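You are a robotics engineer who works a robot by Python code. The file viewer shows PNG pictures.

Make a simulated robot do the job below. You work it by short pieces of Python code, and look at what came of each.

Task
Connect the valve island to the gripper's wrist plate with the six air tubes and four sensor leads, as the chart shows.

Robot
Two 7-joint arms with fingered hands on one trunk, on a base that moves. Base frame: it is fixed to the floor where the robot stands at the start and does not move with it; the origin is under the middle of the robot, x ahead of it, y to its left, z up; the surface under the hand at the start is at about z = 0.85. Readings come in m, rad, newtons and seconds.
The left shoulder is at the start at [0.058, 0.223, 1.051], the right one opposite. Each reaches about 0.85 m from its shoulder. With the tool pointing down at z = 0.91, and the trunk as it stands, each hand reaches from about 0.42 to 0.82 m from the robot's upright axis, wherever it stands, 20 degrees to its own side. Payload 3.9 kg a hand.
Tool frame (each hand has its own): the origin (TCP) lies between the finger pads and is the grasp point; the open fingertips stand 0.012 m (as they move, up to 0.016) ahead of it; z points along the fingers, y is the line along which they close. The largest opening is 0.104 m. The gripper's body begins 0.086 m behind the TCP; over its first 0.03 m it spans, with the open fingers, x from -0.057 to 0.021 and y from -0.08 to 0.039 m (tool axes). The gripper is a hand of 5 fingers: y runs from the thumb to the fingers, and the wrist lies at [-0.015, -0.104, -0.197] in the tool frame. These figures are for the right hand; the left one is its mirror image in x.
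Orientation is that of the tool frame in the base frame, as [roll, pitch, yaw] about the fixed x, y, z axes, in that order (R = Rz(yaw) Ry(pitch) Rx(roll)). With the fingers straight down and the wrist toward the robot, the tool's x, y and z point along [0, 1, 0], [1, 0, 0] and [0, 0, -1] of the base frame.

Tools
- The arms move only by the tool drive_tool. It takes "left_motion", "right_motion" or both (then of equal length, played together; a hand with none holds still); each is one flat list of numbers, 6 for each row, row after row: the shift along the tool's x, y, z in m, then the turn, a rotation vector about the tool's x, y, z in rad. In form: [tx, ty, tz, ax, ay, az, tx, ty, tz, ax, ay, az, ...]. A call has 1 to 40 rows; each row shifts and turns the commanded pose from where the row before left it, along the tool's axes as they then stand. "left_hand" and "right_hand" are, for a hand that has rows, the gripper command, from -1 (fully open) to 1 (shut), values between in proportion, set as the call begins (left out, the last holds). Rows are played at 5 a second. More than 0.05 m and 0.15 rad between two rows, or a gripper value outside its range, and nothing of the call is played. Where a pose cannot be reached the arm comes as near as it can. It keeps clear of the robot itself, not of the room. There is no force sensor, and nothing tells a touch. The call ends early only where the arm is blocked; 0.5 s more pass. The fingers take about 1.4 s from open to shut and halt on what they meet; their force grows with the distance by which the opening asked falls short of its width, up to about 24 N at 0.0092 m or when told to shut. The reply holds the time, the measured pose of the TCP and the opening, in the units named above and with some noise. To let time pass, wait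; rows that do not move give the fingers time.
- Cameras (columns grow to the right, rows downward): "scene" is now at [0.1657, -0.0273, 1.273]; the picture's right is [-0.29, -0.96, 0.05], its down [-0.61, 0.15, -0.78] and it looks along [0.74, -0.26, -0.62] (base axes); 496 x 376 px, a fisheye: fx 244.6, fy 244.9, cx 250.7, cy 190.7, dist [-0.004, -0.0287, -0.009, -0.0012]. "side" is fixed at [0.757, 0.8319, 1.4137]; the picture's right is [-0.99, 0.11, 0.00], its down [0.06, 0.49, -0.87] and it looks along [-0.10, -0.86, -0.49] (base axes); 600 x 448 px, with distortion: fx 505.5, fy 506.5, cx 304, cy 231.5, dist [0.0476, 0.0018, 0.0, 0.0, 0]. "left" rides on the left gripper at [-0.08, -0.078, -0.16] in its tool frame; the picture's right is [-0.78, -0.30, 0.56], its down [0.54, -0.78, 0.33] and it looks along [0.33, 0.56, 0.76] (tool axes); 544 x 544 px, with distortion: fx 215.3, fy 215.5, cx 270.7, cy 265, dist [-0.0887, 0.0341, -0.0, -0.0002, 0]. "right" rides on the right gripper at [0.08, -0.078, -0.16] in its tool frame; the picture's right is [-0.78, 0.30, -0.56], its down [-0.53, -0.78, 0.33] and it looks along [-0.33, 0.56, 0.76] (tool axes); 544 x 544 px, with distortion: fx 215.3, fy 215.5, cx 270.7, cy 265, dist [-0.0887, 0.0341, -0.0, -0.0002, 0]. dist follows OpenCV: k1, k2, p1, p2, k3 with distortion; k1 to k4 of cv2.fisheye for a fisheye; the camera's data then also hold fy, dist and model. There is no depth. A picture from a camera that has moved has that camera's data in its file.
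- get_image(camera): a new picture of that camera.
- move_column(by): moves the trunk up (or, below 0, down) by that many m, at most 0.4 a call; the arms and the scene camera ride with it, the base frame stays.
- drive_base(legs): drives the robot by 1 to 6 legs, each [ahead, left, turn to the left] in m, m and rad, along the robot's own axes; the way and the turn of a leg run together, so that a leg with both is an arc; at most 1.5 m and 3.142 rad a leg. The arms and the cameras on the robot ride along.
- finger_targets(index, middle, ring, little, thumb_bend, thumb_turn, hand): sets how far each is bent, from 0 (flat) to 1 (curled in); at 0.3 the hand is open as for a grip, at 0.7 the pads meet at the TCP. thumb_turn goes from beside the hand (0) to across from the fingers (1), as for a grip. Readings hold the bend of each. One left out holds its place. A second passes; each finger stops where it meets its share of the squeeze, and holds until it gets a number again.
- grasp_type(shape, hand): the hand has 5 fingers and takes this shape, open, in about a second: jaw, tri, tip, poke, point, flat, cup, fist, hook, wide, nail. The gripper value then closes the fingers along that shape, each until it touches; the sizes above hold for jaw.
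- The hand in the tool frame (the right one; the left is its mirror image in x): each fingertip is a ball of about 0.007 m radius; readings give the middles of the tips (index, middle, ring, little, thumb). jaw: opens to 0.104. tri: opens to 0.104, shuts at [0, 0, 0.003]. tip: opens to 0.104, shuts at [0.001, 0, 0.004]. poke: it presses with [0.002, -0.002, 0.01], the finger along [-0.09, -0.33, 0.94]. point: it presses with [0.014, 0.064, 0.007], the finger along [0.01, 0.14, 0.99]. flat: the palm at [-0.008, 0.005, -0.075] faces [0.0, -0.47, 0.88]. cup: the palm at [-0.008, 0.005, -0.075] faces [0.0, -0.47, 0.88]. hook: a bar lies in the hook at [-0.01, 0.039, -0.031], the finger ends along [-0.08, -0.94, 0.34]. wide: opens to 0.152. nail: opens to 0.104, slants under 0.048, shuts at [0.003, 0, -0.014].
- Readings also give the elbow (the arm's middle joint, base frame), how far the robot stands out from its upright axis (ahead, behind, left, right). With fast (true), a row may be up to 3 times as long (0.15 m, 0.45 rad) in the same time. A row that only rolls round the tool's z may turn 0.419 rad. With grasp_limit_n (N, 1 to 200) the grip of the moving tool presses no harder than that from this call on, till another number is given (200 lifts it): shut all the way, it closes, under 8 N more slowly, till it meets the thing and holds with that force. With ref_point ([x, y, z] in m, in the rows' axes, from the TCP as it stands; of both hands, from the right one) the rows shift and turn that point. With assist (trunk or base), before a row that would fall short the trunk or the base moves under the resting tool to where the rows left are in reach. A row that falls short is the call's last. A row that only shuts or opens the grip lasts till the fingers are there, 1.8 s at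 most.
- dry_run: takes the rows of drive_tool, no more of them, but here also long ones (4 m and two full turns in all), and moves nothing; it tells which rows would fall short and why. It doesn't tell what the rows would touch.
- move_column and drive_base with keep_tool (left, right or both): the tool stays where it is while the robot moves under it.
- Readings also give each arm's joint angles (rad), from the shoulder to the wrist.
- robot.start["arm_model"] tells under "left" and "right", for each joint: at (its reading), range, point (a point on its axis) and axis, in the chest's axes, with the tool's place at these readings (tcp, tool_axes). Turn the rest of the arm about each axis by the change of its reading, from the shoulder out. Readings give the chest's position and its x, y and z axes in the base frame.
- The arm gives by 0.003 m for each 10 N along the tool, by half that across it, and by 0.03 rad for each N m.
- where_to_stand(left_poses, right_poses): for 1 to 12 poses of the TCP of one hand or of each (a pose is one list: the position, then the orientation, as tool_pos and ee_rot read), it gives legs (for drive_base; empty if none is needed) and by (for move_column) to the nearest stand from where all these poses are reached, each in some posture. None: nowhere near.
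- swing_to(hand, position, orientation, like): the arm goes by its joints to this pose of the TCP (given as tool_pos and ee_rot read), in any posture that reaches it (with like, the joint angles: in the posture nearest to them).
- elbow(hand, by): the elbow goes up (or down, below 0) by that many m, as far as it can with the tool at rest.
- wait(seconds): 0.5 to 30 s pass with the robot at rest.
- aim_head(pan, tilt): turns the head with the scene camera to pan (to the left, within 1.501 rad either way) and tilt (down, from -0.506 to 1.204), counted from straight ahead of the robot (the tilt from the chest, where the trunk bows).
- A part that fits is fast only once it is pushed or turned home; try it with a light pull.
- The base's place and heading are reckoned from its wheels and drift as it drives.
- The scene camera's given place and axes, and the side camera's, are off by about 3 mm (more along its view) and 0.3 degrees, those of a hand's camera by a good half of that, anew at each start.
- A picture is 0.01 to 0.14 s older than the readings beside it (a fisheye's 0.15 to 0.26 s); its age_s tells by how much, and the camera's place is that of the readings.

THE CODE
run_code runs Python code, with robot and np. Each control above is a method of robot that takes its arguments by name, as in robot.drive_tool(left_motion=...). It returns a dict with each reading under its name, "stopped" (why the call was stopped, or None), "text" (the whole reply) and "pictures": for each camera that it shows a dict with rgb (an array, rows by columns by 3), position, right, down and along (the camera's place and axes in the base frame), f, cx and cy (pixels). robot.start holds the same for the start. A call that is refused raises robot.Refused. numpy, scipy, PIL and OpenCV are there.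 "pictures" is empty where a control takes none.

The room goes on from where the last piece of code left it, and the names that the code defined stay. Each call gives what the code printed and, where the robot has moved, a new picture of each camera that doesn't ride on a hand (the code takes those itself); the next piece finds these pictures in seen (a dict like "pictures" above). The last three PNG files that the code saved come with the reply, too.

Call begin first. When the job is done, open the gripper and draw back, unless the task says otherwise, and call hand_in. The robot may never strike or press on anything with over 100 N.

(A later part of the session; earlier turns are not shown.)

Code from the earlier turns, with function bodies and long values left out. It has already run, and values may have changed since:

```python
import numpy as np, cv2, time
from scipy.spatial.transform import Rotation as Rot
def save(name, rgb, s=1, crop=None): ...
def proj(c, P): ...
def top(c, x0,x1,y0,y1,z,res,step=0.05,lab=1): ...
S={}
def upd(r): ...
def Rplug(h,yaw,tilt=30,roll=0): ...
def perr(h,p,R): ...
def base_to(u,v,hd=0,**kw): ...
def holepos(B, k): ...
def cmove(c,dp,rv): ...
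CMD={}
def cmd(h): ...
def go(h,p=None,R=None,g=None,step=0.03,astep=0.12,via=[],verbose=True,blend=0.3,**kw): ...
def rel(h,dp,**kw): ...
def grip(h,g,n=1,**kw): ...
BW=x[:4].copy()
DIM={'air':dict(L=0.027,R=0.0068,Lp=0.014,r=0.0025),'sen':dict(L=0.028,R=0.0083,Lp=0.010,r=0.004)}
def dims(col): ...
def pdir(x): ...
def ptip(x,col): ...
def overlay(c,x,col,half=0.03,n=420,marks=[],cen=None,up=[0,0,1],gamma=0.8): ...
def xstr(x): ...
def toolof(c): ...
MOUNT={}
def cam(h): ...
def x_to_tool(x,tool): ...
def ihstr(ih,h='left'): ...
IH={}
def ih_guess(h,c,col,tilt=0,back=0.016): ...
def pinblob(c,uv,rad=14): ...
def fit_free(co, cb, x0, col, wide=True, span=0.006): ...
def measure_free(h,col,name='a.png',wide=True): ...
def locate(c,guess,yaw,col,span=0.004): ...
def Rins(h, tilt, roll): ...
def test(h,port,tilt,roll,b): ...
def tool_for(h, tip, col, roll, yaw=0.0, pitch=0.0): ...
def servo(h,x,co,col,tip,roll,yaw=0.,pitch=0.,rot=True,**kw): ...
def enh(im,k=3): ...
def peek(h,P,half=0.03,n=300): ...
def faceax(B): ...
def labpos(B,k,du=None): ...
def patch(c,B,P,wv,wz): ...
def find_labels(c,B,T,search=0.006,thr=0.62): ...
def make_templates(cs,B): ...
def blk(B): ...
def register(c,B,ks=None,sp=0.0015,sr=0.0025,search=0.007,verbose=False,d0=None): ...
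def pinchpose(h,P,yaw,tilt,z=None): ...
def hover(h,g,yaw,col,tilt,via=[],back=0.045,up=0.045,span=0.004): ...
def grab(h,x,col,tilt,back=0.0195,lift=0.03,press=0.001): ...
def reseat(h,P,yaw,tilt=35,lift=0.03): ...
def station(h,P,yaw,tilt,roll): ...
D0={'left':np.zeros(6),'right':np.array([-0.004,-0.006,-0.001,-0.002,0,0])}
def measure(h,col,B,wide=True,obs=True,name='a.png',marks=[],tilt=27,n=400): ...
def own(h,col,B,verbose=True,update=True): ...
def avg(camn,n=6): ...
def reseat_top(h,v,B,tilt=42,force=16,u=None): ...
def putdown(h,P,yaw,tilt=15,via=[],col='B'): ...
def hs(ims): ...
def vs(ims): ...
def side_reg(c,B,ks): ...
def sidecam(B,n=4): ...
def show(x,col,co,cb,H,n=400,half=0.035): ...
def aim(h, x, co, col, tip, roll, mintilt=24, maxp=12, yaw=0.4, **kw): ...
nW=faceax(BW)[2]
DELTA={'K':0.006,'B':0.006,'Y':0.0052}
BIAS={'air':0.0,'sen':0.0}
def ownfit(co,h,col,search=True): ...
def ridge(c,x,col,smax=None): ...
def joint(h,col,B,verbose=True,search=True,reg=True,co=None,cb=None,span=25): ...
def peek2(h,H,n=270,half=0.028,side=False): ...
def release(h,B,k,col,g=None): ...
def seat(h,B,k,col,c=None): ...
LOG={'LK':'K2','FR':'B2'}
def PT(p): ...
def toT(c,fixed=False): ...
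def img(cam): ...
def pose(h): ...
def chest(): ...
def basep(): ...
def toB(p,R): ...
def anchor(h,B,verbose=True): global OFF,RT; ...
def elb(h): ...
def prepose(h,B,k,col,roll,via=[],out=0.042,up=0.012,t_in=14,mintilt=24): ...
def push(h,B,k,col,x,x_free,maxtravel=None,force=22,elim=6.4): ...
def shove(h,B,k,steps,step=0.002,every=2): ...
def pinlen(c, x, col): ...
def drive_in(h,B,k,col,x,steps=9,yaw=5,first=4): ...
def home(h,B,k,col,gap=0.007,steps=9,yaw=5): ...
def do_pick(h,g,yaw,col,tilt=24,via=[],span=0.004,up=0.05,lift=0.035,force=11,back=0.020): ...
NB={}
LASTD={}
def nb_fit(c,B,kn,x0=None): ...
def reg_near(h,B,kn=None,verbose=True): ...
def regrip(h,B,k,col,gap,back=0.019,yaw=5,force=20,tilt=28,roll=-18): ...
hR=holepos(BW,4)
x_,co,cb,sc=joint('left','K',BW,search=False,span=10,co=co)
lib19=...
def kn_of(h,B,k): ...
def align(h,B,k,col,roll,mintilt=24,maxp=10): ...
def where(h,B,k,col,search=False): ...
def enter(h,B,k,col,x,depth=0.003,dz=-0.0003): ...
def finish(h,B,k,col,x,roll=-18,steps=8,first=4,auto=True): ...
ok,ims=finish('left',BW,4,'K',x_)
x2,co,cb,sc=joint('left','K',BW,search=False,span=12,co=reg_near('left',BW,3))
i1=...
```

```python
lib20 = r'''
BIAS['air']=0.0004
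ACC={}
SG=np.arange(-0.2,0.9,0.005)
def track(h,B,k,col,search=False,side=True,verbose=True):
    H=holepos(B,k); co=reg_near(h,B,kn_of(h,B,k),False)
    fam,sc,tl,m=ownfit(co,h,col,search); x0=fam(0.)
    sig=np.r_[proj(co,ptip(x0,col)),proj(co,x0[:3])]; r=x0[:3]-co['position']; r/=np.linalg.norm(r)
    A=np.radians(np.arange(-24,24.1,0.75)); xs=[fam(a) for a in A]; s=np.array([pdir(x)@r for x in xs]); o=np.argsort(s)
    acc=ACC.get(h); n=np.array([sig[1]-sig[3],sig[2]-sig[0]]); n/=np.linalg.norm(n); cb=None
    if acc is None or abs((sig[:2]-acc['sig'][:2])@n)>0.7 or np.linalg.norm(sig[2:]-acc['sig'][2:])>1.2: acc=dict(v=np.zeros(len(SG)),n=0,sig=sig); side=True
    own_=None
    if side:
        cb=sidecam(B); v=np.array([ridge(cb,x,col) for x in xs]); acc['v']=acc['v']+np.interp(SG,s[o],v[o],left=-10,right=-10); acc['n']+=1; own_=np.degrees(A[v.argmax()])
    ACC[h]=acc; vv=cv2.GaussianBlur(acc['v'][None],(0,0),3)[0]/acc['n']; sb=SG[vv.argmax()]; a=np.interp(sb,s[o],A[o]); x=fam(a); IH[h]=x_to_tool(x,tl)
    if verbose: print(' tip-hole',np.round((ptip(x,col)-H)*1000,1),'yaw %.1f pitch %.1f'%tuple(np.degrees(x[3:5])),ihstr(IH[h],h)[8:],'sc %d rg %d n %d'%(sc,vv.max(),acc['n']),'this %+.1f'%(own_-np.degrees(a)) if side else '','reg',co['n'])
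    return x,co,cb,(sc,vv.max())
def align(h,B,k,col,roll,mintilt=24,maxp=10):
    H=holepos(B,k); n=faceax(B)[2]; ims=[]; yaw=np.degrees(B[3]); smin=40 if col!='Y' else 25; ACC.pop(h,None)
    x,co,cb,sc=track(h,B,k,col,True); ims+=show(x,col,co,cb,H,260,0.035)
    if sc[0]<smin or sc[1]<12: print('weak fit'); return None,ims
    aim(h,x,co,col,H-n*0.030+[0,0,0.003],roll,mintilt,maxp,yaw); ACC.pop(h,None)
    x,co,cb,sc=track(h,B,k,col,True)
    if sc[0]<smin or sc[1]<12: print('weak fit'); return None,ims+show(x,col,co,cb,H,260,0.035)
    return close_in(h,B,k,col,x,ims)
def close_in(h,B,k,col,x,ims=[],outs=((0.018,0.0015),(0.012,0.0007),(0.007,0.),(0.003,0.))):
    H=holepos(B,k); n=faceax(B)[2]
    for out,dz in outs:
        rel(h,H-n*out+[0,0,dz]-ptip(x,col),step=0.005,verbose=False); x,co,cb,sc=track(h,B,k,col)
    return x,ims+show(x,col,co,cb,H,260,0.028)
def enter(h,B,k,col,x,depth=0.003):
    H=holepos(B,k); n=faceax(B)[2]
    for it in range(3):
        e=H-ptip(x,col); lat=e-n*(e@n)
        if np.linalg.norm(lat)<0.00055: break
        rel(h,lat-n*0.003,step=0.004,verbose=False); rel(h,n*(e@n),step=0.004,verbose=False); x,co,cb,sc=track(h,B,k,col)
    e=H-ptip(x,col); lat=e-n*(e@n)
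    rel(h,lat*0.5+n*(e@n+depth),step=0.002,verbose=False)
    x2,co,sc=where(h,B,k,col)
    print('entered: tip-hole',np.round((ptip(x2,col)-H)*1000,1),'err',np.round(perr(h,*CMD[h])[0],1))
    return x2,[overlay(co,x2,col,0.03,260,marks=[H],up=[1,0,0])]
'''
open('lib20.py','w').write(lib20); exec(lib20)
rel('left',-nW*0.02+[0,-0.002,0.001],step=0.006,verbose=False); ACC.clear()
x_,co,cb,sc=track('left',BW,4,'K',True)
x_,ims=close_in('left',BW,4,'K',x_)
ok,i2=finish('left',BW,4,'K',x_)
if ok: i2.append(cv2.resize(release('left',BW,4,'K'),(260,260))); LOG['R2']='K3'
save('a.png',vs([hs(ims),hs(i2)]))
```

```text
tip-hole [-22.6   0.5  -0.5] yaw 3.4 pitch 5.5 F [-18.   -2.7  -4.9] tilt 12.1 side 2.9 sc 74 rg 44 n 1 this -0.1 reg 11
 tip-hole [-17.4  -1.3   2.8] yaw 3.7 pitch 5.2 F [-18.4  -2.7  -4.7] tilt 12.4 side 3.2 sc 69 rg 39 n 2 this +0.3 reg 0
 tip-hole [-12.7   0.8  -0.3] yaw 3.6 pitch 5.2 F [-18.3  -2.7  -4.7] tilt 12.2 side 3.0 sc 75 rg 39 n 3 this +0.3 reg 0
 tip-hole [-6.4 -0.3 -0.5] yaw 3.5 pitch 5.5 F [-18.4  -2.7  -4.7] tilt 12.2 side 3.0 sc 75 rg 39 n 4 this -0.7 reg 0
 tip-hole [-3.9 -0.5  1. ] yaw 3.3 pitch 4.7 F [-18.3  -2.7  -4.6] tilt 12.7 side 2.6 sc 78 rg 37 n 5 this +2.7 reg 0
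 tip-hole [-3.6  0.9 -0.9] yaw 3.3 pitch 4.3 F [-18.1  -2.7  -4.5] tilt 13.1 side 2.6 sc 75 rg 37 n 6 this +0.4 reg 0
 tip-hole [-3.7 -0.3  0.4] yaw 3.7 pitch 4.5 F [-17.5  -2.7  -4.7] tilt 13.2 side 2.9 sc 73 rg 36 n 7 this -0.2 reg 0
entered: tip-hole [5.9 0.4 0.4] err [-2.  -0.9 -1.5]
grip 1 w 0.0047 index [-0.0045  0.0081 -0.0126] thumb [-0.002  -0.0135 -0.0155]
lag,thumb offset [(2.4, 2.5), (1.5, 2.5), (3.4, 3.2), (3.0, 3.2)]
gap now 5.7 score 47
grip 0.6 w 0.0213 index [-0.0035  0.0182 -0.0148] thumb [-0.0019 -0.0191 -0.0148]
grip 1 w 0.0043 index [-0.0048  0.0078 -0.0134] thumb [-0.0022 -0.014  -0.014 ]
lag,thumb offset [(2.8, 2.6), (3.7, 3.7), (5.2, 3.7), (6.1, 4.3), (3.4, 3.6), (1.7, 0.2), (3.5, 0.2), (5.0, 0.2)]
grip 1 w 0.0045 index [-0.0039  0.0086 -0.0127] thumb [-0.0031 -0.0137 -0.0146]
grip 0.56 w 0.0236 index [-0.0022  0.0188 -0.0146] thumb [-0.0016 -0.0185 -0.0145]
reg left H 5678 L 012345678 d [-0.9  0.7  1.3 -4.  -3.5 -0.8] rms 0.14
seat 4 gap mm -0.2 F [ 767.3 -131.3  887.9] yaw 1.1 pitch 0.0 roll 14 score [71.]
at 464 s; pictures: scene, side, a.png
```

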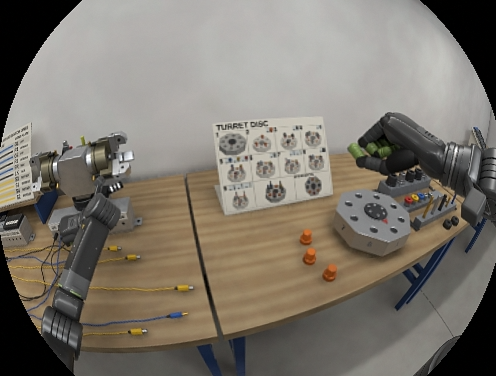

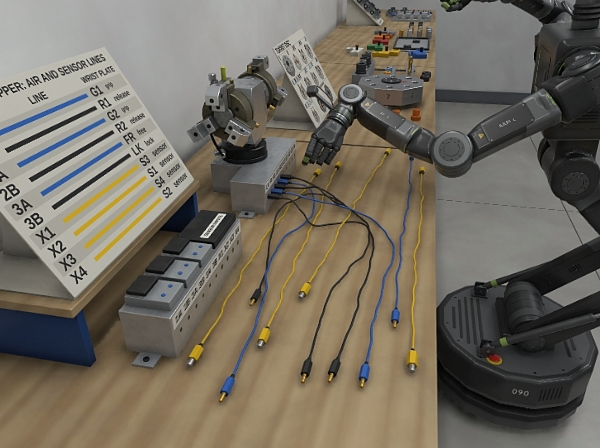

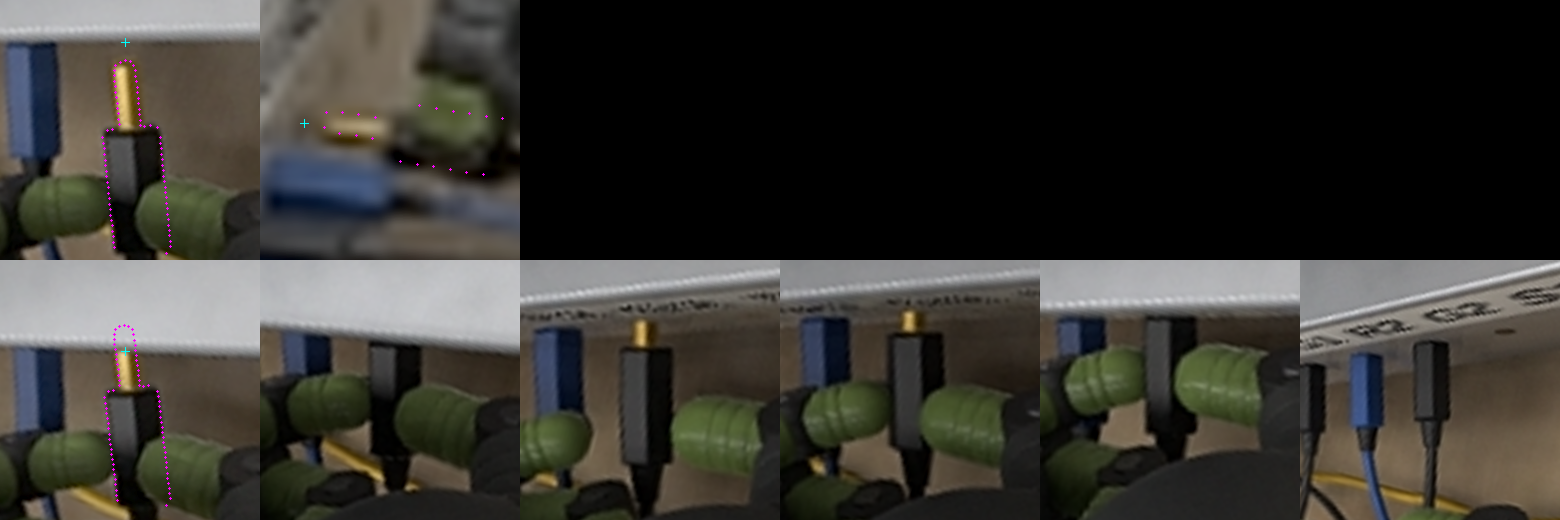

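```python
lib21 = r'''
EC={}
def reg_near(h,B,kn=None,verbose=True):
    raw=cam(h); c=register(raw,B,verbose=verbose,d0=LASTD.get(h,D0[h]),sp=0.0012,sr=0.002)
    good=c['n']>=7 and c['rms']<0.19
    pc,Rc=cmd(h); cc=pc+Rc@MOUNT[h][0]; has=kn is not None and 0<=kn<=9
    if good:
        LASTD[h]=c['d']; EC[h]=(c['position']-cc,Rot.from_matrix(toolof(c)[1]@Rc.T).as_rotvec())
        if has:
            x,sc=nb_fit(c,B,kn)
            if sc[0]>20: NB[(blk(B),kn)]=x
        return c
    d=LASTD.get(h,D0[h]); c=dict(cmove(raw,d[:3],d[3:])); c['n']=0
    if h in EC and np.linalg.norm(cc+EC[h][0]-c['position'])<0.0035:
        rv=Rot.from_matrix(Rot.from_rotvec(EC[h][1]).as_matrix()@Rc@toolof(c)[1].T).as_rotvec()
        c=cmove(c,0.7*(cc+EC[h][0]-c['position']),0.3*rv)
    ref=NB.get((blk(B),kn)) if has else None
    if ref is None: return c
    x,sc=nb_fit(c,B,kn,ref); sh=ref[:3]-x[:3]
    if verbose: print(' neighbour shift',np.round(sh*1000,1),'score',np.round(sc))
    if sc[0]>12: c=cmove(c,sh,np.zeros(3))
    return c
def elbow_up(h,zmin=1.02):
    z=elb(h)[2]
    if z<zmin-0.015:
        r=upd(robot.elbow(hand=h,by=float(zmin-z))); print('elbow',elb(h),S[h+'_joint angles'],r['stopped'])
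'''
open('lib21.py','w').write(lib21); exec(lib21)
elbow_up('left')
ok,i0=do_pick('left',[0.444,-0.435],-88,'B',via=[(np.array([0.62,-0.25,0.96]),Rplug('left',-50,24))],span=0.006); i0=[hs(i0)]
print(S['left_joint angles'],elb('left'))
if ok:
    prepose('left',BW,5,'B',-18,via=[station('left',[0.47,-0.36,0.95],-85,30,0),station('left',[0.52,-0.20,0.96],-60,28,0),station('left',[0.60,-0.14,0.93],-25,24,-8)],up=0.016)
    elbow_up('left',1.0)
    x_,ims=align('left',BW,5,'B',-18); i0.append(hs(ims))
save('a.png',vs(i0))
```

```text
elbow [ 0.362 -0.132  1.014] [1.232, 0.41, -1.059, 1.143, 0.005, -1.859, 2.117] None
plug F [ 445.9 -434.9  855. ] yaw -89.7 pitch -0.2 roll -2 score [89.]
down err [-0.2  1.1  0.4] tips z [857.4 859.1]
grip 1 w 0.0094 index [-0.0033  0.0097 -0.0126] thumb [-0.0015 -0.0149 -0.0146]
held w 0.0075
grip 1 w 0.0058 index [-0.0043  0.0096 -0.0127] thumb [-0.0033 -0.013  -0.0145]
[0.881, 0.723, -1.035, 2.321, 0.576, -1.407, 1.466] [ 0.267 -0.044  0.959]
q [1.166, 0.394, -1.035, 1.199, -0.016, -1.866, 2.065] elbow [ 0.354 -0.139  0.997]
 tip-hole [-41.8  -0.7  16.6] yaw -0.9 pitch 14.3 F [-19.6  -2.7  -4.8] tilt 10.0 side 3.3 sc 78 rg 45 n 1 this -0.1 reg 14
 tip-hole [-31.4  -0.7   2.3] yaw -4.2 pitch 8.6 F [-19.1  -3.   -4.6] tilt 10.4 side 1.5 sc 74 rg 28 n 1 this +0.1 reg 14
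 tip-hole [-17.6   0.7   1. ] yaw -3.8 pitch 8.6 F [-19.2  -3.   -4.5] tilt 10.6 side 1.8 sc 67 rg 31 n 2 this +0.5 reg 13
 tip-hole [-12.2  -0.4   1.6] yaw -3.9 pitch 8.5 F [-19.1  -3.   -4.5] tilt 10.6 side 1.7 sc 73 rg 27 n 3 this -0.0 reg 12
 tip-hole [-7.1 -0.4 -0.5] yaw -3.8 pitch 8.2 F [-19.2  -3.   -4.4] tilt 10.9 side 1.7 sc 67 rg 27 n 4 this +1.3 reg 0
 tip-hole [-2.5 -0.  -0.5] yaw -3.4 pitch 8.1 F [-18.9  -2.9  -4.4] tilt 11.1 side 2.1 sc 63 rg 27 n 5 this +0.4 reg 0
at 487 s; pictures: scene, side, a.png
```

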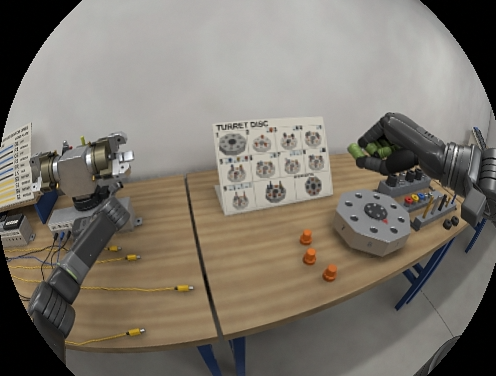

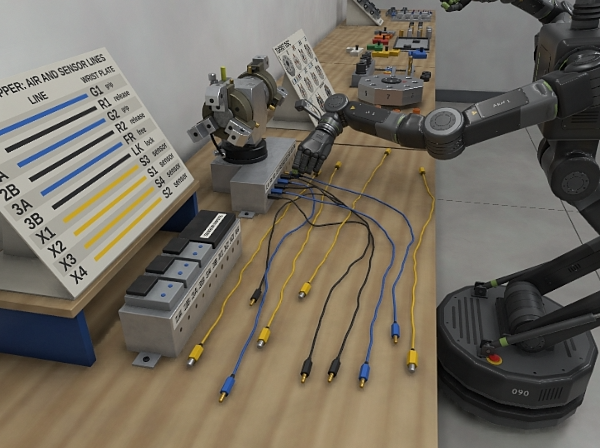

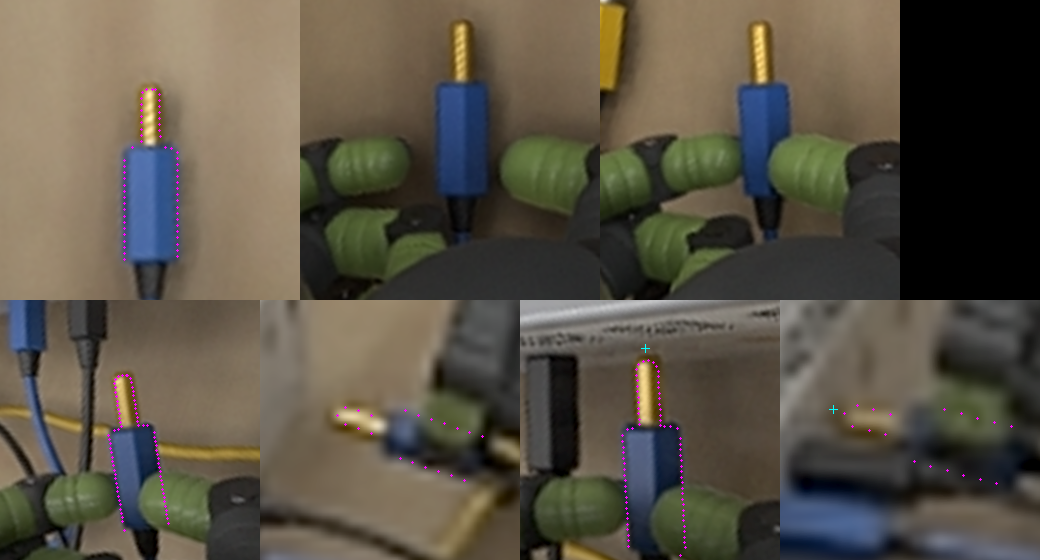

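```python
ok,i2=finish('left',BW,5,'B',x_)
if ok:
    i2.append(cv2.resize(release('left',BW,5,'B'),(260,260))); LOG['G2']='B3'
    go('left',[0.58,-0.17,1.0],Rplug('left',-70,20),via=[(cmd('left')[0]+[-0.02,0,0.04],cmd('left')[1])],verbose=False)
    c=register(cam('left'),BW,verbose=True); save('b.png',top(c,0.38,0.78,-0.50,-0.05,0.856,0.0008))
save('a.png',hs(i2))
```

```text
entered: tip-hole [0.6 0.2 0.3] err [0.2 1.4 0.2]
NOT IN
at 488 s; pictures: scene, side, a.png
```

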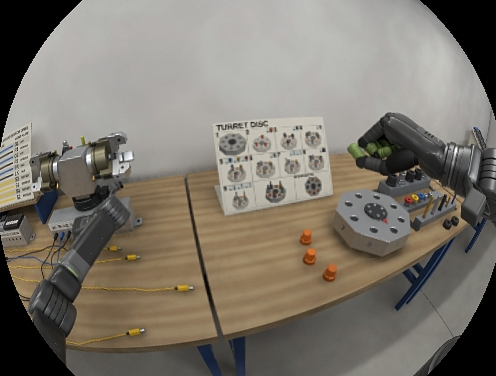

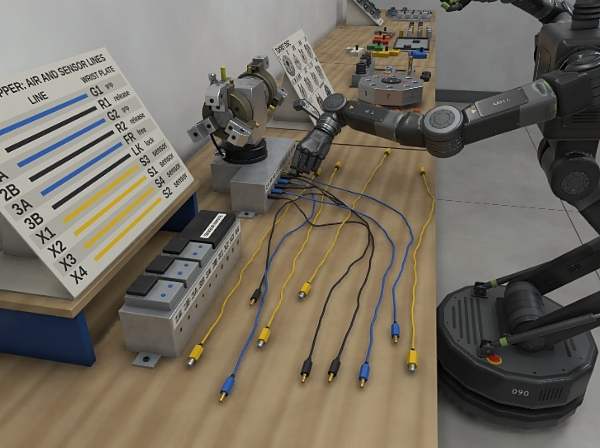

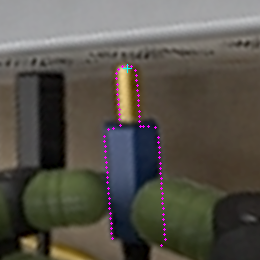

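```python
lib22 = r'''
def gap_now(h,B,k,col):
    H=holepos(B,k); n=faceax(B)[2]; x3,co,sc=where(h,B,k,col,True); return (H-x3[:3])@n,x3,co
def proceed(h,B,k,col,x,roll=-18,steps=8,yaw=5):
    H=holepos(B,k); n=faceax(B)[2]; Lp=dims(col)['Lp']; d=pdir(x); lt=(d-n*(d@n))*(Lp+0.015)
    rel(h,n*0.0005+lt/2,verbose=False); rel(h,n*0.001+lt/2,verbose=False); rel(h,n*0.002,verbose=False)
    gap,x3,co=gap_now(h,B,k,col); print('levelled, gap %.1f'%(gap*1000),np.round(perr(h,*CMD[h])[0],1)); ims=[overlay(co,x3,col,0.03,260,marks=[H],up=[1,0,0])]
    if gap>Lp-0.0022: print('STUCK'); return False,ims
    grip(h,1,n=2,grasp_limit_n=18)
    ims+=shove(h,B,k,int(np.clip(round((gap-(0.0035 if col!='Y' else 0.001))/0.002),1,5)),every=9)
    e=perr(h,*CMD[h])[0]@n; rel(h,n*min(0,e/1000+0.001),step=0.003,verbose=False)
    gap,x3,co=gap_now(h,B,k,col); print('gap now %.1f'%(gap*1000))
    if gap>Lp-0.0055 or steps==0: return False,ims
    ims+=regrip(h,B,k,col,max(gap,0.004),roll=roll,yaw=yaw)+shove(h,B,k,steps,every=4)
    return True,ims
def finish(h,B,k,col,x,roll=-18,steps=8,yaw=5):
    H=holepos(B,k); n=faceax(B)[2]
    x2,ims=enter(h,B,k,col,x); dep=(ptip(x2,col)-H)@n; lat=np.linalg.norm((ptip(x2,col)-H)-n*dep)
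    if dep<-0.0005 or lat>0.0025: print('NOT IN'); return False,ims
    ok,i2=proceed(h,B,k,col,x,roll,steps,yaw); return ok,ims+i2
'''
open('lib22.py','w').write(lib22); exec(lib22)
ok,i2=proceed('left',BW,5,'B',x_)
if ok:
    i2.append(cv2.resize(release('left',BW,5,'B'),(260,260))); LOG['G2']='B3'
    go('left',[0.58,-0.17,1.0],Rplug('left',-70,20),via=[(cmd('left')[0]+[-0.02,0,0.04],cmd('left')[1])],verbose=False)
    c=register(cam('left'),BW,verbose=True); save('b.png',top(c,0.38,0.78,-0.50,-0.05,0.856,0.0008))
save('a.png',hs(i2))
```

```text
levelled, gap 10.6 [-1.   0.3 -0.1]
grip 1 w 0.0046 index [-0.0029  0.0088 -0.0126] thumb [-0.0008 -0.0129 -0.0154]
lag,thumb offset [(1.4, 2.1), (0.3, 2.1), (2.7, 2.1), (3.1, 2.1)]
gap now 5.7
grip 0.6 w 0.0208 index [-0.0013  0.0184 -0.0137] thumb [-0.0013 -0.0176 -0.0149]
grip 1 w 0.0054 index [-0.006   0.0097 -0.0129] thumb [-0.0009 -0.0141 -0.0144]
lag,thumb offset [(1.7, 2.7), (3.0, 2.8), (4.9, 3.5), (2.6, 3.5), (3.7, 2.5), (2.1, 0.6), (4.2, 1.9), (3.2, 2.3)]
grip 1 w 0.0056 index [-0.0029  0.0081 -0.0134] thumb [-0.0035 -0.0148 -0.0158]
grip 0.56 w 0.0234 index [-0.0035  0.0188 -0.014 ] thumb [-0.0035 -0.02   -0.0148]
reg left H 6789 L 0123456789 d [-0.9  1.2  1.3 -2.9 -2.5 -1.8] rms 0.12
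seat 5 gap mm 0.1 F [ 767.2 -161.5  887.9] yaw 1.0 pitch 0.0 roll -13 score [65.]
reg left H 6789 L 23456789 d [-1.   1.7  0.8 -1.1 -0.2 -0.8] rms 0.08
at 513 s; pictures: scene, side, b.png, a.png
```

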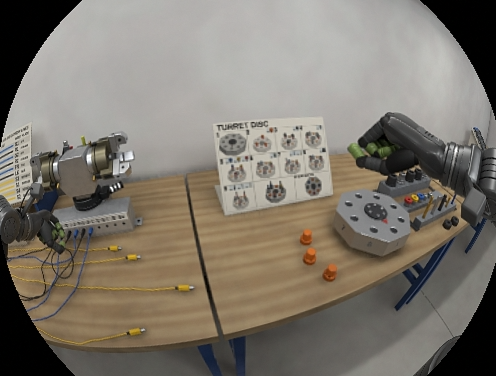

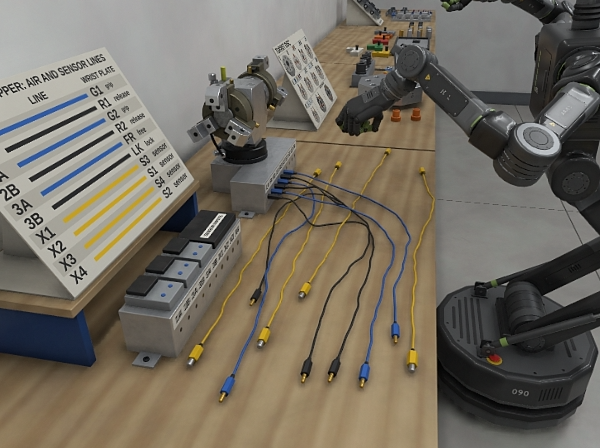

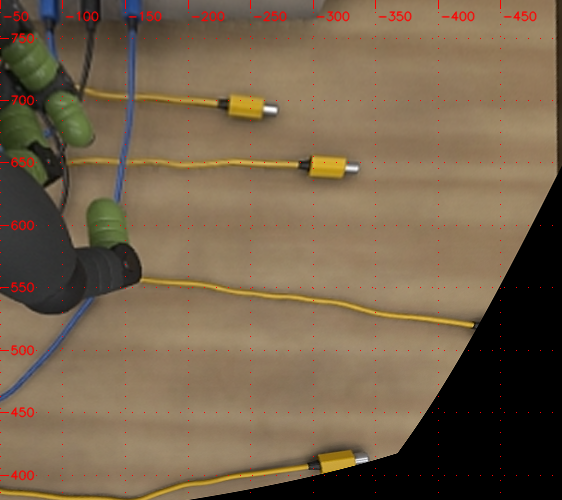

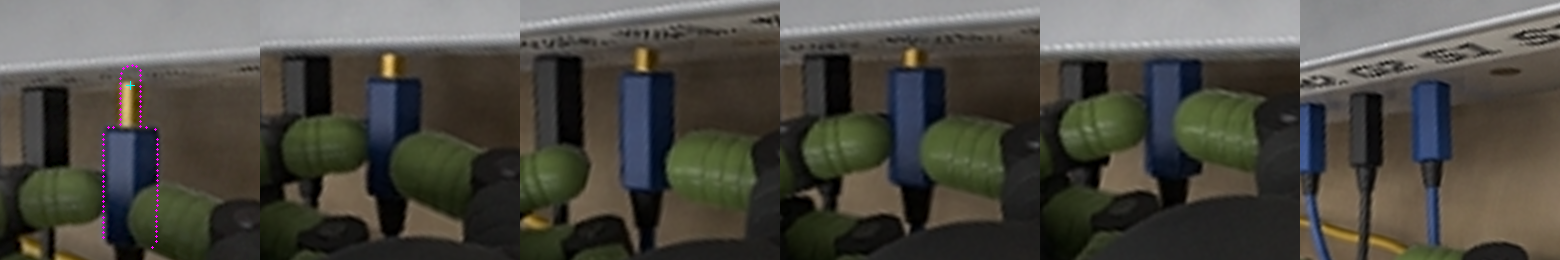

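```python
go('left',[0.58,-0.15,1.0],Rplug('left',-70,20),verbose=False)
base_to(0.05,-0.585,0); CMD.clear(); LASTD.clear(); EC.clear()
c=anchor('left',BW,verbose=False)
ok,i0=do_pick('left',[0.693,-0.260],-95,'Y',tilt=24,up=0.06); i0=[hs(i0)]
print(S['left_joint angles'],elb('left'))
if ok:
    prepose('left',BW,6,'Y',-20,via=[station('left',[0.685,-0.225,0.915],-50,24,-5)],up=0.014)
    elbow_up('left',1.0); ACC.clear()
    x_,co,cb,sc=track('left',BW,6,'Y',True); i0.append(hs(show(x_,'Y',co,cb,holepos(BW,6),450)))
save('a.png',vs(i0))
```

```text
base [ 0.0496 -0.5809  0.0044] None
OFF [0.8 1.9 0. ] base [ 0.0491 -0.5813  0.0055]
plug F [ 693.5 -260.3  856. ] yaw -96.5 pitch 0.1 roll -4 score [71.]
down err [0.8 0.1 1.9] tips z [859.4 860.5]
grip 1 w 0.0097 index [-0.0041  0.0111 -0.0123] thumb [-0.0019 -0.0156 -0.0151]
held w 0.0094
grip 1 w 0.0071 index [-0.0031  0.0093 -0.013 ] thumb [-0.0021 -0.0143 -0.0155]
[1.089, 0.738, -0.653, 1.014, 1.382, -1.127, -0.007] [ 0.303 -0.145  1.009]
q [1.065, 0.497, -0.857, 1.229, -0.138, -1.754, 1.934] elbow [ 0.336 -0.215  0.981]
elbow [ 0.337 -0.204  0.993] [1.117, 0.534, -0.972, 1.229, -0.042, -1.759, 1.998] None
 tip-hole [-41.6  -2.1  14.7] yaw -7.3 pitch 11.5 F [-18.9  -3.9  -5.2] tilt 10.9 side -3.3 sc 38 rg 48 n 1 this -1.7 reg 14
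at 530 s; pictures: scene, side, a.png
```

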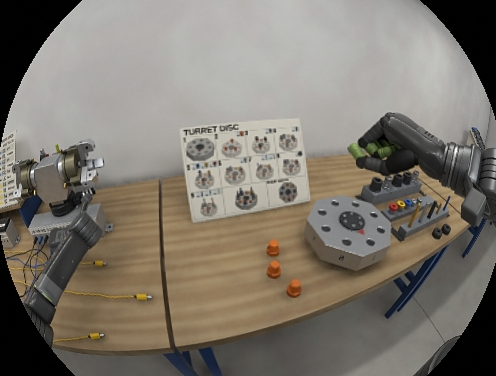

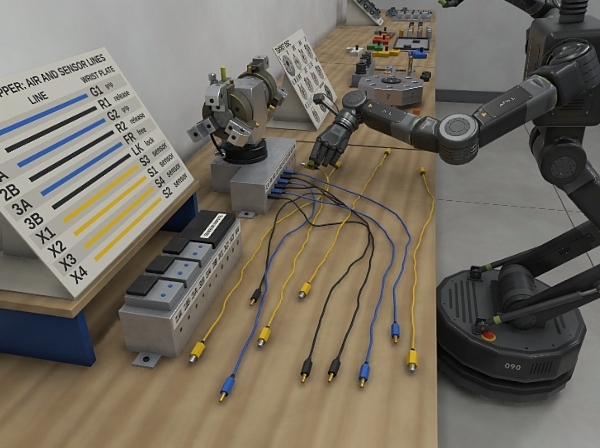

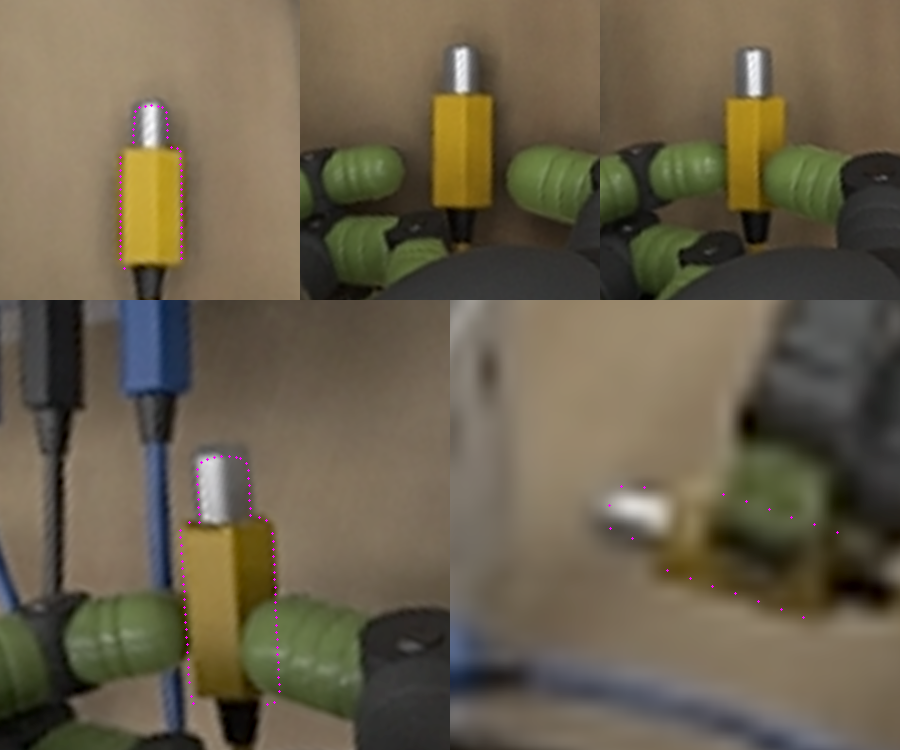

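```python
DIM['sen'].update(L=0.027,R=0.0074,Lp=0.012); DELTA['Y']=0.0056; BIAS['sen']=0.0003
x_,ims=align('left',BW,6,'Y',-20)
i2=[]
if x_ is not None: ok,i2=finish('left',BW,6,'Y',x_,roll=-20,steps=0)
save('a.png',vs([hs(ims),hs(i2)]))
```

```text
tip-hole [-40.8  -1.9  14.3] yaw -7.3 pitch 11.3 F [-18.   -3.7  -4.9] tilt 11.1 side -3.4 sc 42 rg 42 n 1 this -2.5 reg 14
 tip-hole [-30.9   0.1   3.1] yaw -2.9 pitch 9.8 F [-18.   -3.8  -4.9] tilt 10.9 side -2.8 sc 40 rg 48 n 1 this -2.3 reg 14
 tip-hole [-17.1  -0.1   0.9] yaw -2.5 pitch 10.0 F [-17.9  -3.8  -5. ] tilt 10.8 side -2.5 sc 38 rg 45 n 2 this -1.5 reg 10
 tip-hole [-12.3  -0.6   1.7] yaw -2.6 pitch 10.0 F [-17.9  -3.8  -5. ] tilt 10.8 side -2.6 sc 36 rg 42 n 3 this -1.5 reg 8
 tip-hole [-6.7 -0.4  0.2] yaw -2.7 pitch 10.0 F [-17.9  -3.9  -5. ] tilt 10.8 side -2.6 sc 38 rg 40 n 4 this -1.5 reg 0
 tip-hole [-2.4  0.   0. ] yaw -2.8 pitch 9.9 F [-17.9  -3.8  -5. ] tilt 10.9 side -2.7 sc 30 rg 39 n 5 this -3.0 reg 0
entered: tip-hole [-1.3  1.   0.4] err [-1.9  0.6  0.7]
NOT IN
at 536 s; pictures: scene, side, a.png
```

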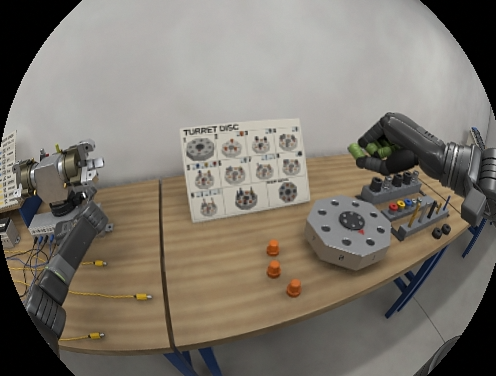

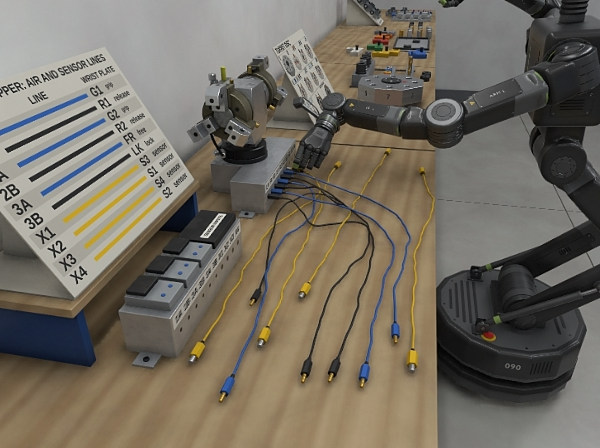

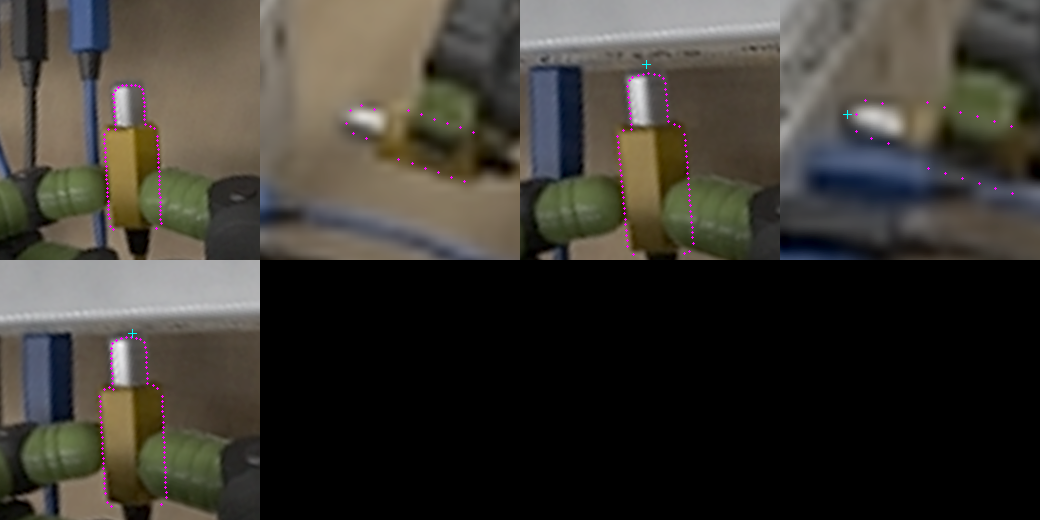

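```python
hS=holepos(BW,6)
x2,co,cb,sc=track('left',BW,6,'Y')
i1=[overlay(co,None,'Y',0.025,400,marks=[hS],cen=hS-[0.008,0,0],up=[1,0,0]),overlay(cb,None,'Y',0.025,400,marks=[hS,holepos(BW,7),holepos(BW,5)],cen=hS-[0.008,0,0])]
rel('left',-nW*0.009,step=0.003,verbose=False)
x2,co,cb,sc=track('left',BW,6,'Y')
i1+=[overlay(co,x2,'Y',0.025,400,marks=[hS],cen=hS-[0.008,0,0],up=[1,0,0]),overlay(cb,x2,'Y',0.025,400,marks=[hS,holepos(BW,7),holepos(BW,5)],cen=hS-[0.008,0,0])]
save('a.png',hs(i1))
vv=ACC['left']['v']; j=vv.argmax(); print(np.round(vv[j-24:j+25:4]/ACC['left']['n']))
```

```text
tip-hole [-1.3  1.2  0.2] yaw -3.8 pitch 8.1 F [-15.9  -3.7  -5.4] tilt 12.3 side -4.4 sc 27 rg 20 n 1 this -4.4 reg 0
 tip-hole [-7.1  1.5 -0.2] yaw 1.6 pitch 8.8 F [-17.   -2.9  -5.6] tilt 13.4 side 0.9 sc 28 rg 43 n 1 this +0.6 reg 0
[]
at 537 s; pictures: scene, side, a.png
```

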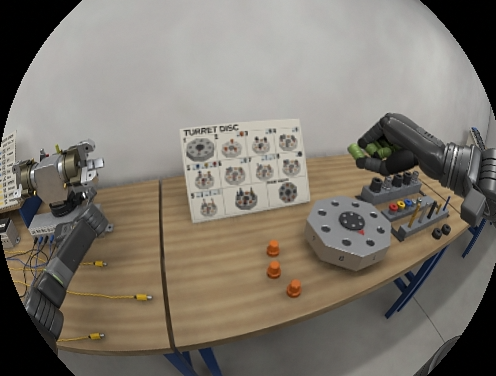

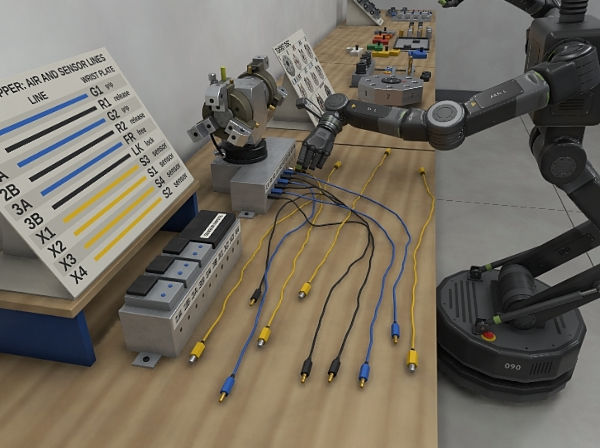

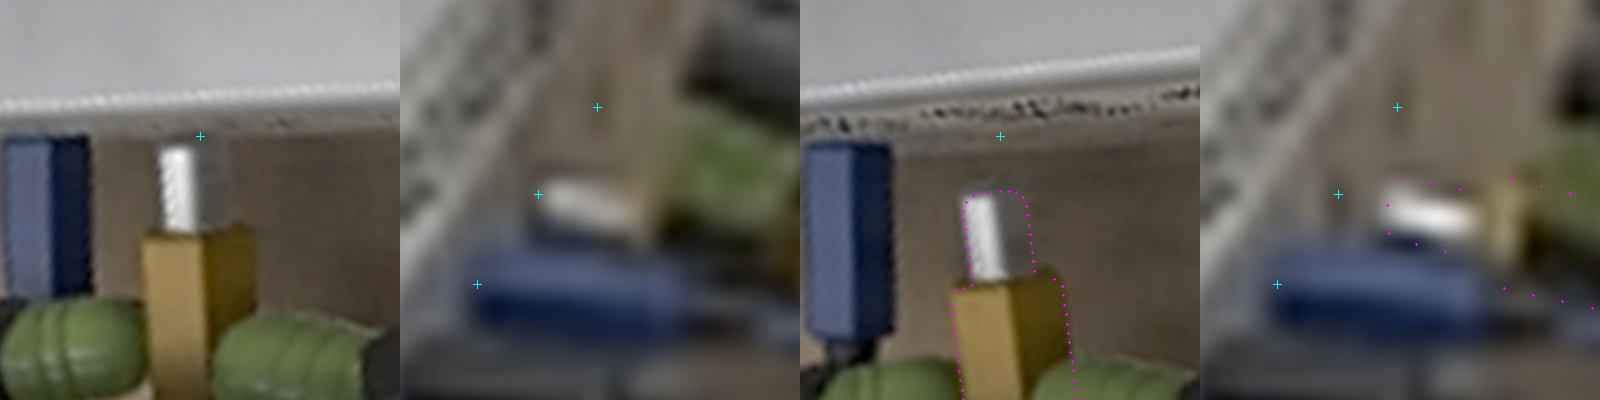

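```python
SG=np.arange(-0.7,0.7,0.005)
open('lib20.py','a').write('\nSG=np.arange(-0.7,0.7,0.005)\n')
rel('left',-nW*0.022+[0,-0.001,0.002],step=0.006,verbose=False)
x_,ims=align('left',BW,6,'Y',-20)
i2=[]
if x_ is not None: ok,i2=finish('left',BW,6,'Y',x_,roll=-20,steps=0)
save('a.png',hs(ims[2:]+i2))
```

```text
tip-hole [-30.2   1.1   1.9] yaw 0.9 pitch 9.0 F [-17.1  -2.9  -5.6] tilt 13.0 side 0.4 sc 33 rg 66 n 1 this -0.2 reg 13
 tip-hole [-29.5  -0.2   3.5] yaw -3.4 pitch 9.5 F [-17.3  -3.   -5.8] tilt 12.4 side 0.1 sc 35 rg 56 n 1 this -0.1 reg 14
 tip-hole [-17.7  -0.1   2.4] yaw -3.7 pitch 10.1 F [-17.4  -3.1  -5.9] tilt 11.8 side 0.1 sc 34 rg 53 n 2 this -0.9 reg 14
 tip-hole [-12.7  -0.6  -0. ] yaw -3.6 pitch 10.0 F [-17.1  -3.   -5.9] tilt 11.9 side 0.1 sc 31 rg 46 n 3 this -0.1 reg 12
 tip-hole [-7.4 -0.4  0.1] yaw -3.4 pitch 11.2 F [-17.2  -3.3  -5.5] tilt 10.9 side 0.7 sc 31 rg 42 n 4 this -2.3 reg 9
 tip-hole [-2.  -0.5  0.1] yaw -3.2 pitch 11.2 F [-16.9  -3.4  -5.5] tilt 10.9 side 0.8 sc 28 rg 41 n 5 this -1.6 reg 0
entered: tip-hole [ 0.7 -0.3  0.2] err [-1.6  0.8 -0.2]
levelled, gap 9.1 [-3.3  1.5 -0.9]
grip 1 w 0.0066 index [-0.0052  0.0099 -0.013 ] thumb [-0.0016 -0.0137 -0.0153]
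lag,thumb offset [(2.8, 3.6), (4.4, 3.6), (5.6, 1.0), (5.6, 1.0)]
gap now 5.9
at 549 s; pictures: scene, side, a.png
```

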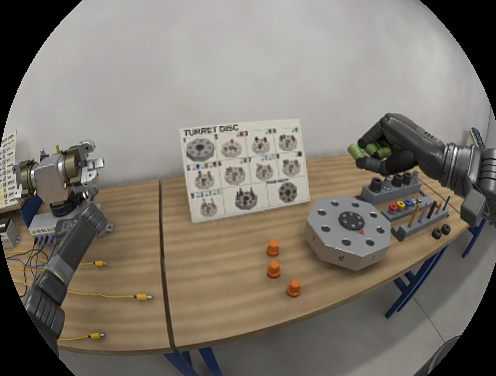

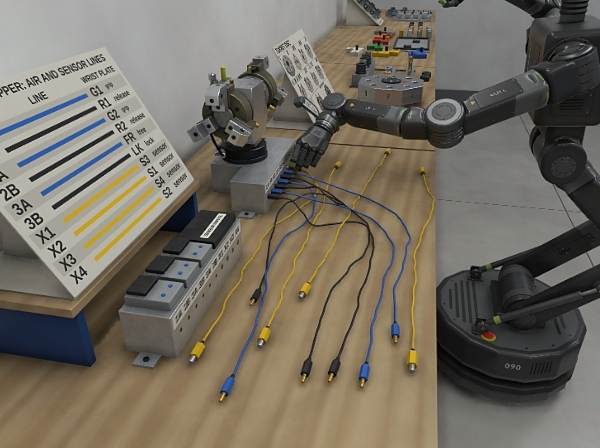

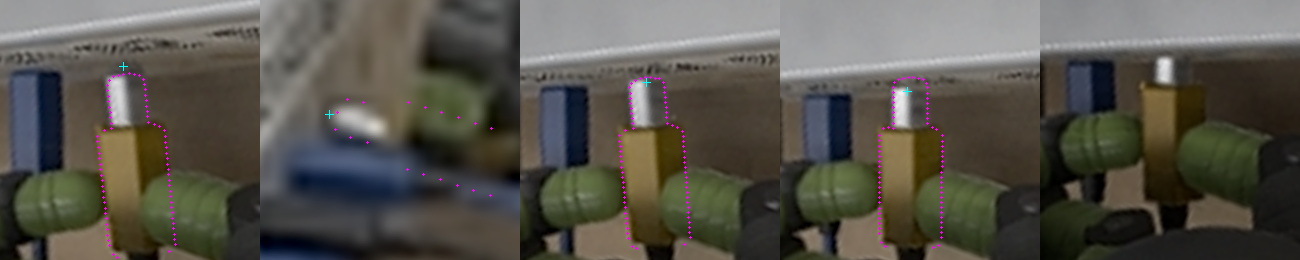

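```python
ims=regrip('left',BW,6,'Y',0.006,roll=-20,force=22)+shove('left',BW,6,8,every=2)
save('a.png',hs(ims))
```

```text
grip 0.52 w 0.0259 index [-0.0015  0.0202 -0.0141] thumb [-0.0021 -0.0213 -0.0148]
grip 1 w 0.006 index [-0.0033  0.0101 -0.0123] thumb [-0.003  -0.015  -0.0144]
lag,thumb offset [(0.9, 0.3), (2.8, 0.9), (3.4, 0.6), (3.9, 3.0), (3.2, 3.0), (4.4, 3.0), (6.3, 3.0), (6.4, 2.8)]
at 558 s; pictures: scene, side, a.png
```

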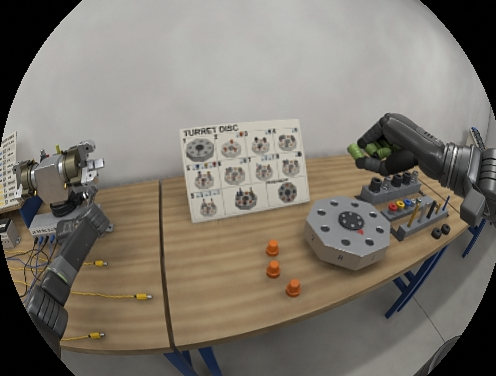

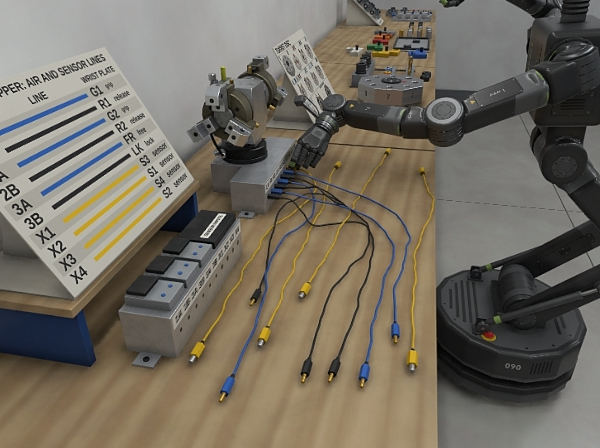

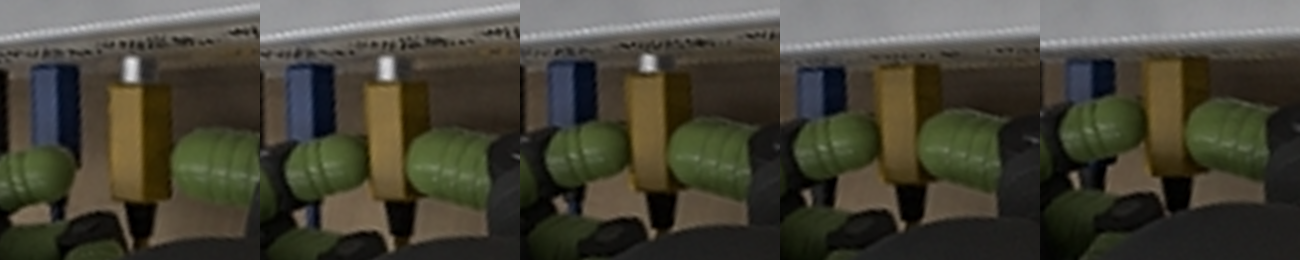

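```python
a=cv2.resize(release('left',BW,6,'Y'),(300,300)); LOG['S1']='Y1'
def up_away(h): 
    p,R=cmd(h); return (p+[-0.02,0,0.03],R)
ok,i0=do_pick('left',[0.646,-0.324],-91,'Y',tilt=24,up=0.06,via=[up_away('left')]); i0=[hs([a]+i0)]
if ok:
    prepose('left',BW,7,'Y',-20,via=[station('left',[0.655,-0.27,0.92],-50,24,-5)],up=0.014)
    elbow_up('left',1.0)
    x_,ims=align('left',BW,7,'Y',-20); i0.append(hs(ims))
save('a.png',vs(i0))
```

```text
grip 1 w 0.0064 index [-0.0044  0.0095 -0.0129] thumb [-0.0001 -0.0147 -0.0141]
grip 0.5 w 0.0271 index [-0.0016  0.0194 -0.014 ] thumb [-0.0019 -0.0218 -0.0151]
reg left H 789 L 0123456789 d [-1.1  0.8  1.2 -4.5 -2.3 -3.8] rms 0.08
seat 6 gap mm 1.5 F [ 766.1 -191.2  887.9] yaw 13.4 pitch -12.6 roll 37 score [55.]
plug F [ 646.4 -324.   856. ] yaw -98.7 pitch -0.0 roll 6 score [70.]
down err [0.2 0.2 1.2] tips z [858.5 859.7]
grip 1 w 0.0128 index [-0.0031  0.0122 -0.0148] thumb [-0.0034 -0.0148 -0.0161]
held w 0.0104
grip 1 w 0.0095 index [-0.003   0.0111 -0.0129] thumb [-0.0032 -0.0137 -0.0152]
q [1.131, 0.489, -1.011, 1.239, -0.037, -1.81, 2.032] elbow [ 0.348 -0.218  0.993]
 tip-hole [-41.8  -1.4  14.2] yaw -4.5 pitch 12.8 F [-19.1  -2.3  -5.3] tilt 10.9 side -0.2 sc 42 rg 49 n 1 this -0.2 reg 13
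 tip-hole [-30.4  -0.4   3.2] yaw -4.0 pitch 9.7 F [-19.   -2.4  -5.6] tilt 10.0 side -0.7 sc 39 rg 54 n 1 this +0.4 reg 13
 tip-hole [-17.9   0.1   1.2] yaw -3.6 pitch 9.7 F [-19.   -3.   -6.1] tilt 10.2 side -0.3 sc 34 rg 48 n 2 this +1.1 reg 9
 tip-hole [-12.2  -1.9   0.6] yaw -3.4 pitch 9.3 F [-18.9  -3.   -6. ] tilt 10.5 side -0.3 sc 35 rg 47 n 3 this +0.4 reg 8
 tip-hole [-5.7  1.2  0.6] yaw -2.5 pitch 8.6 F [-18.9  -2.9  -5.7] tilt 11.5 side 0.3 sc 33 rg 44 n 4 this +3.4 reg 0
 tip-hole [-3.4 -0.2 -0.5] yaw -2.3 pitch 8.3 F [-18.7  -2.8  -5.6] tilt 11.9 side 0.3 sc 31 rg 42 n 5 this +1.2 reg 0
at 584 s; pictures: scene, side, a.png
```

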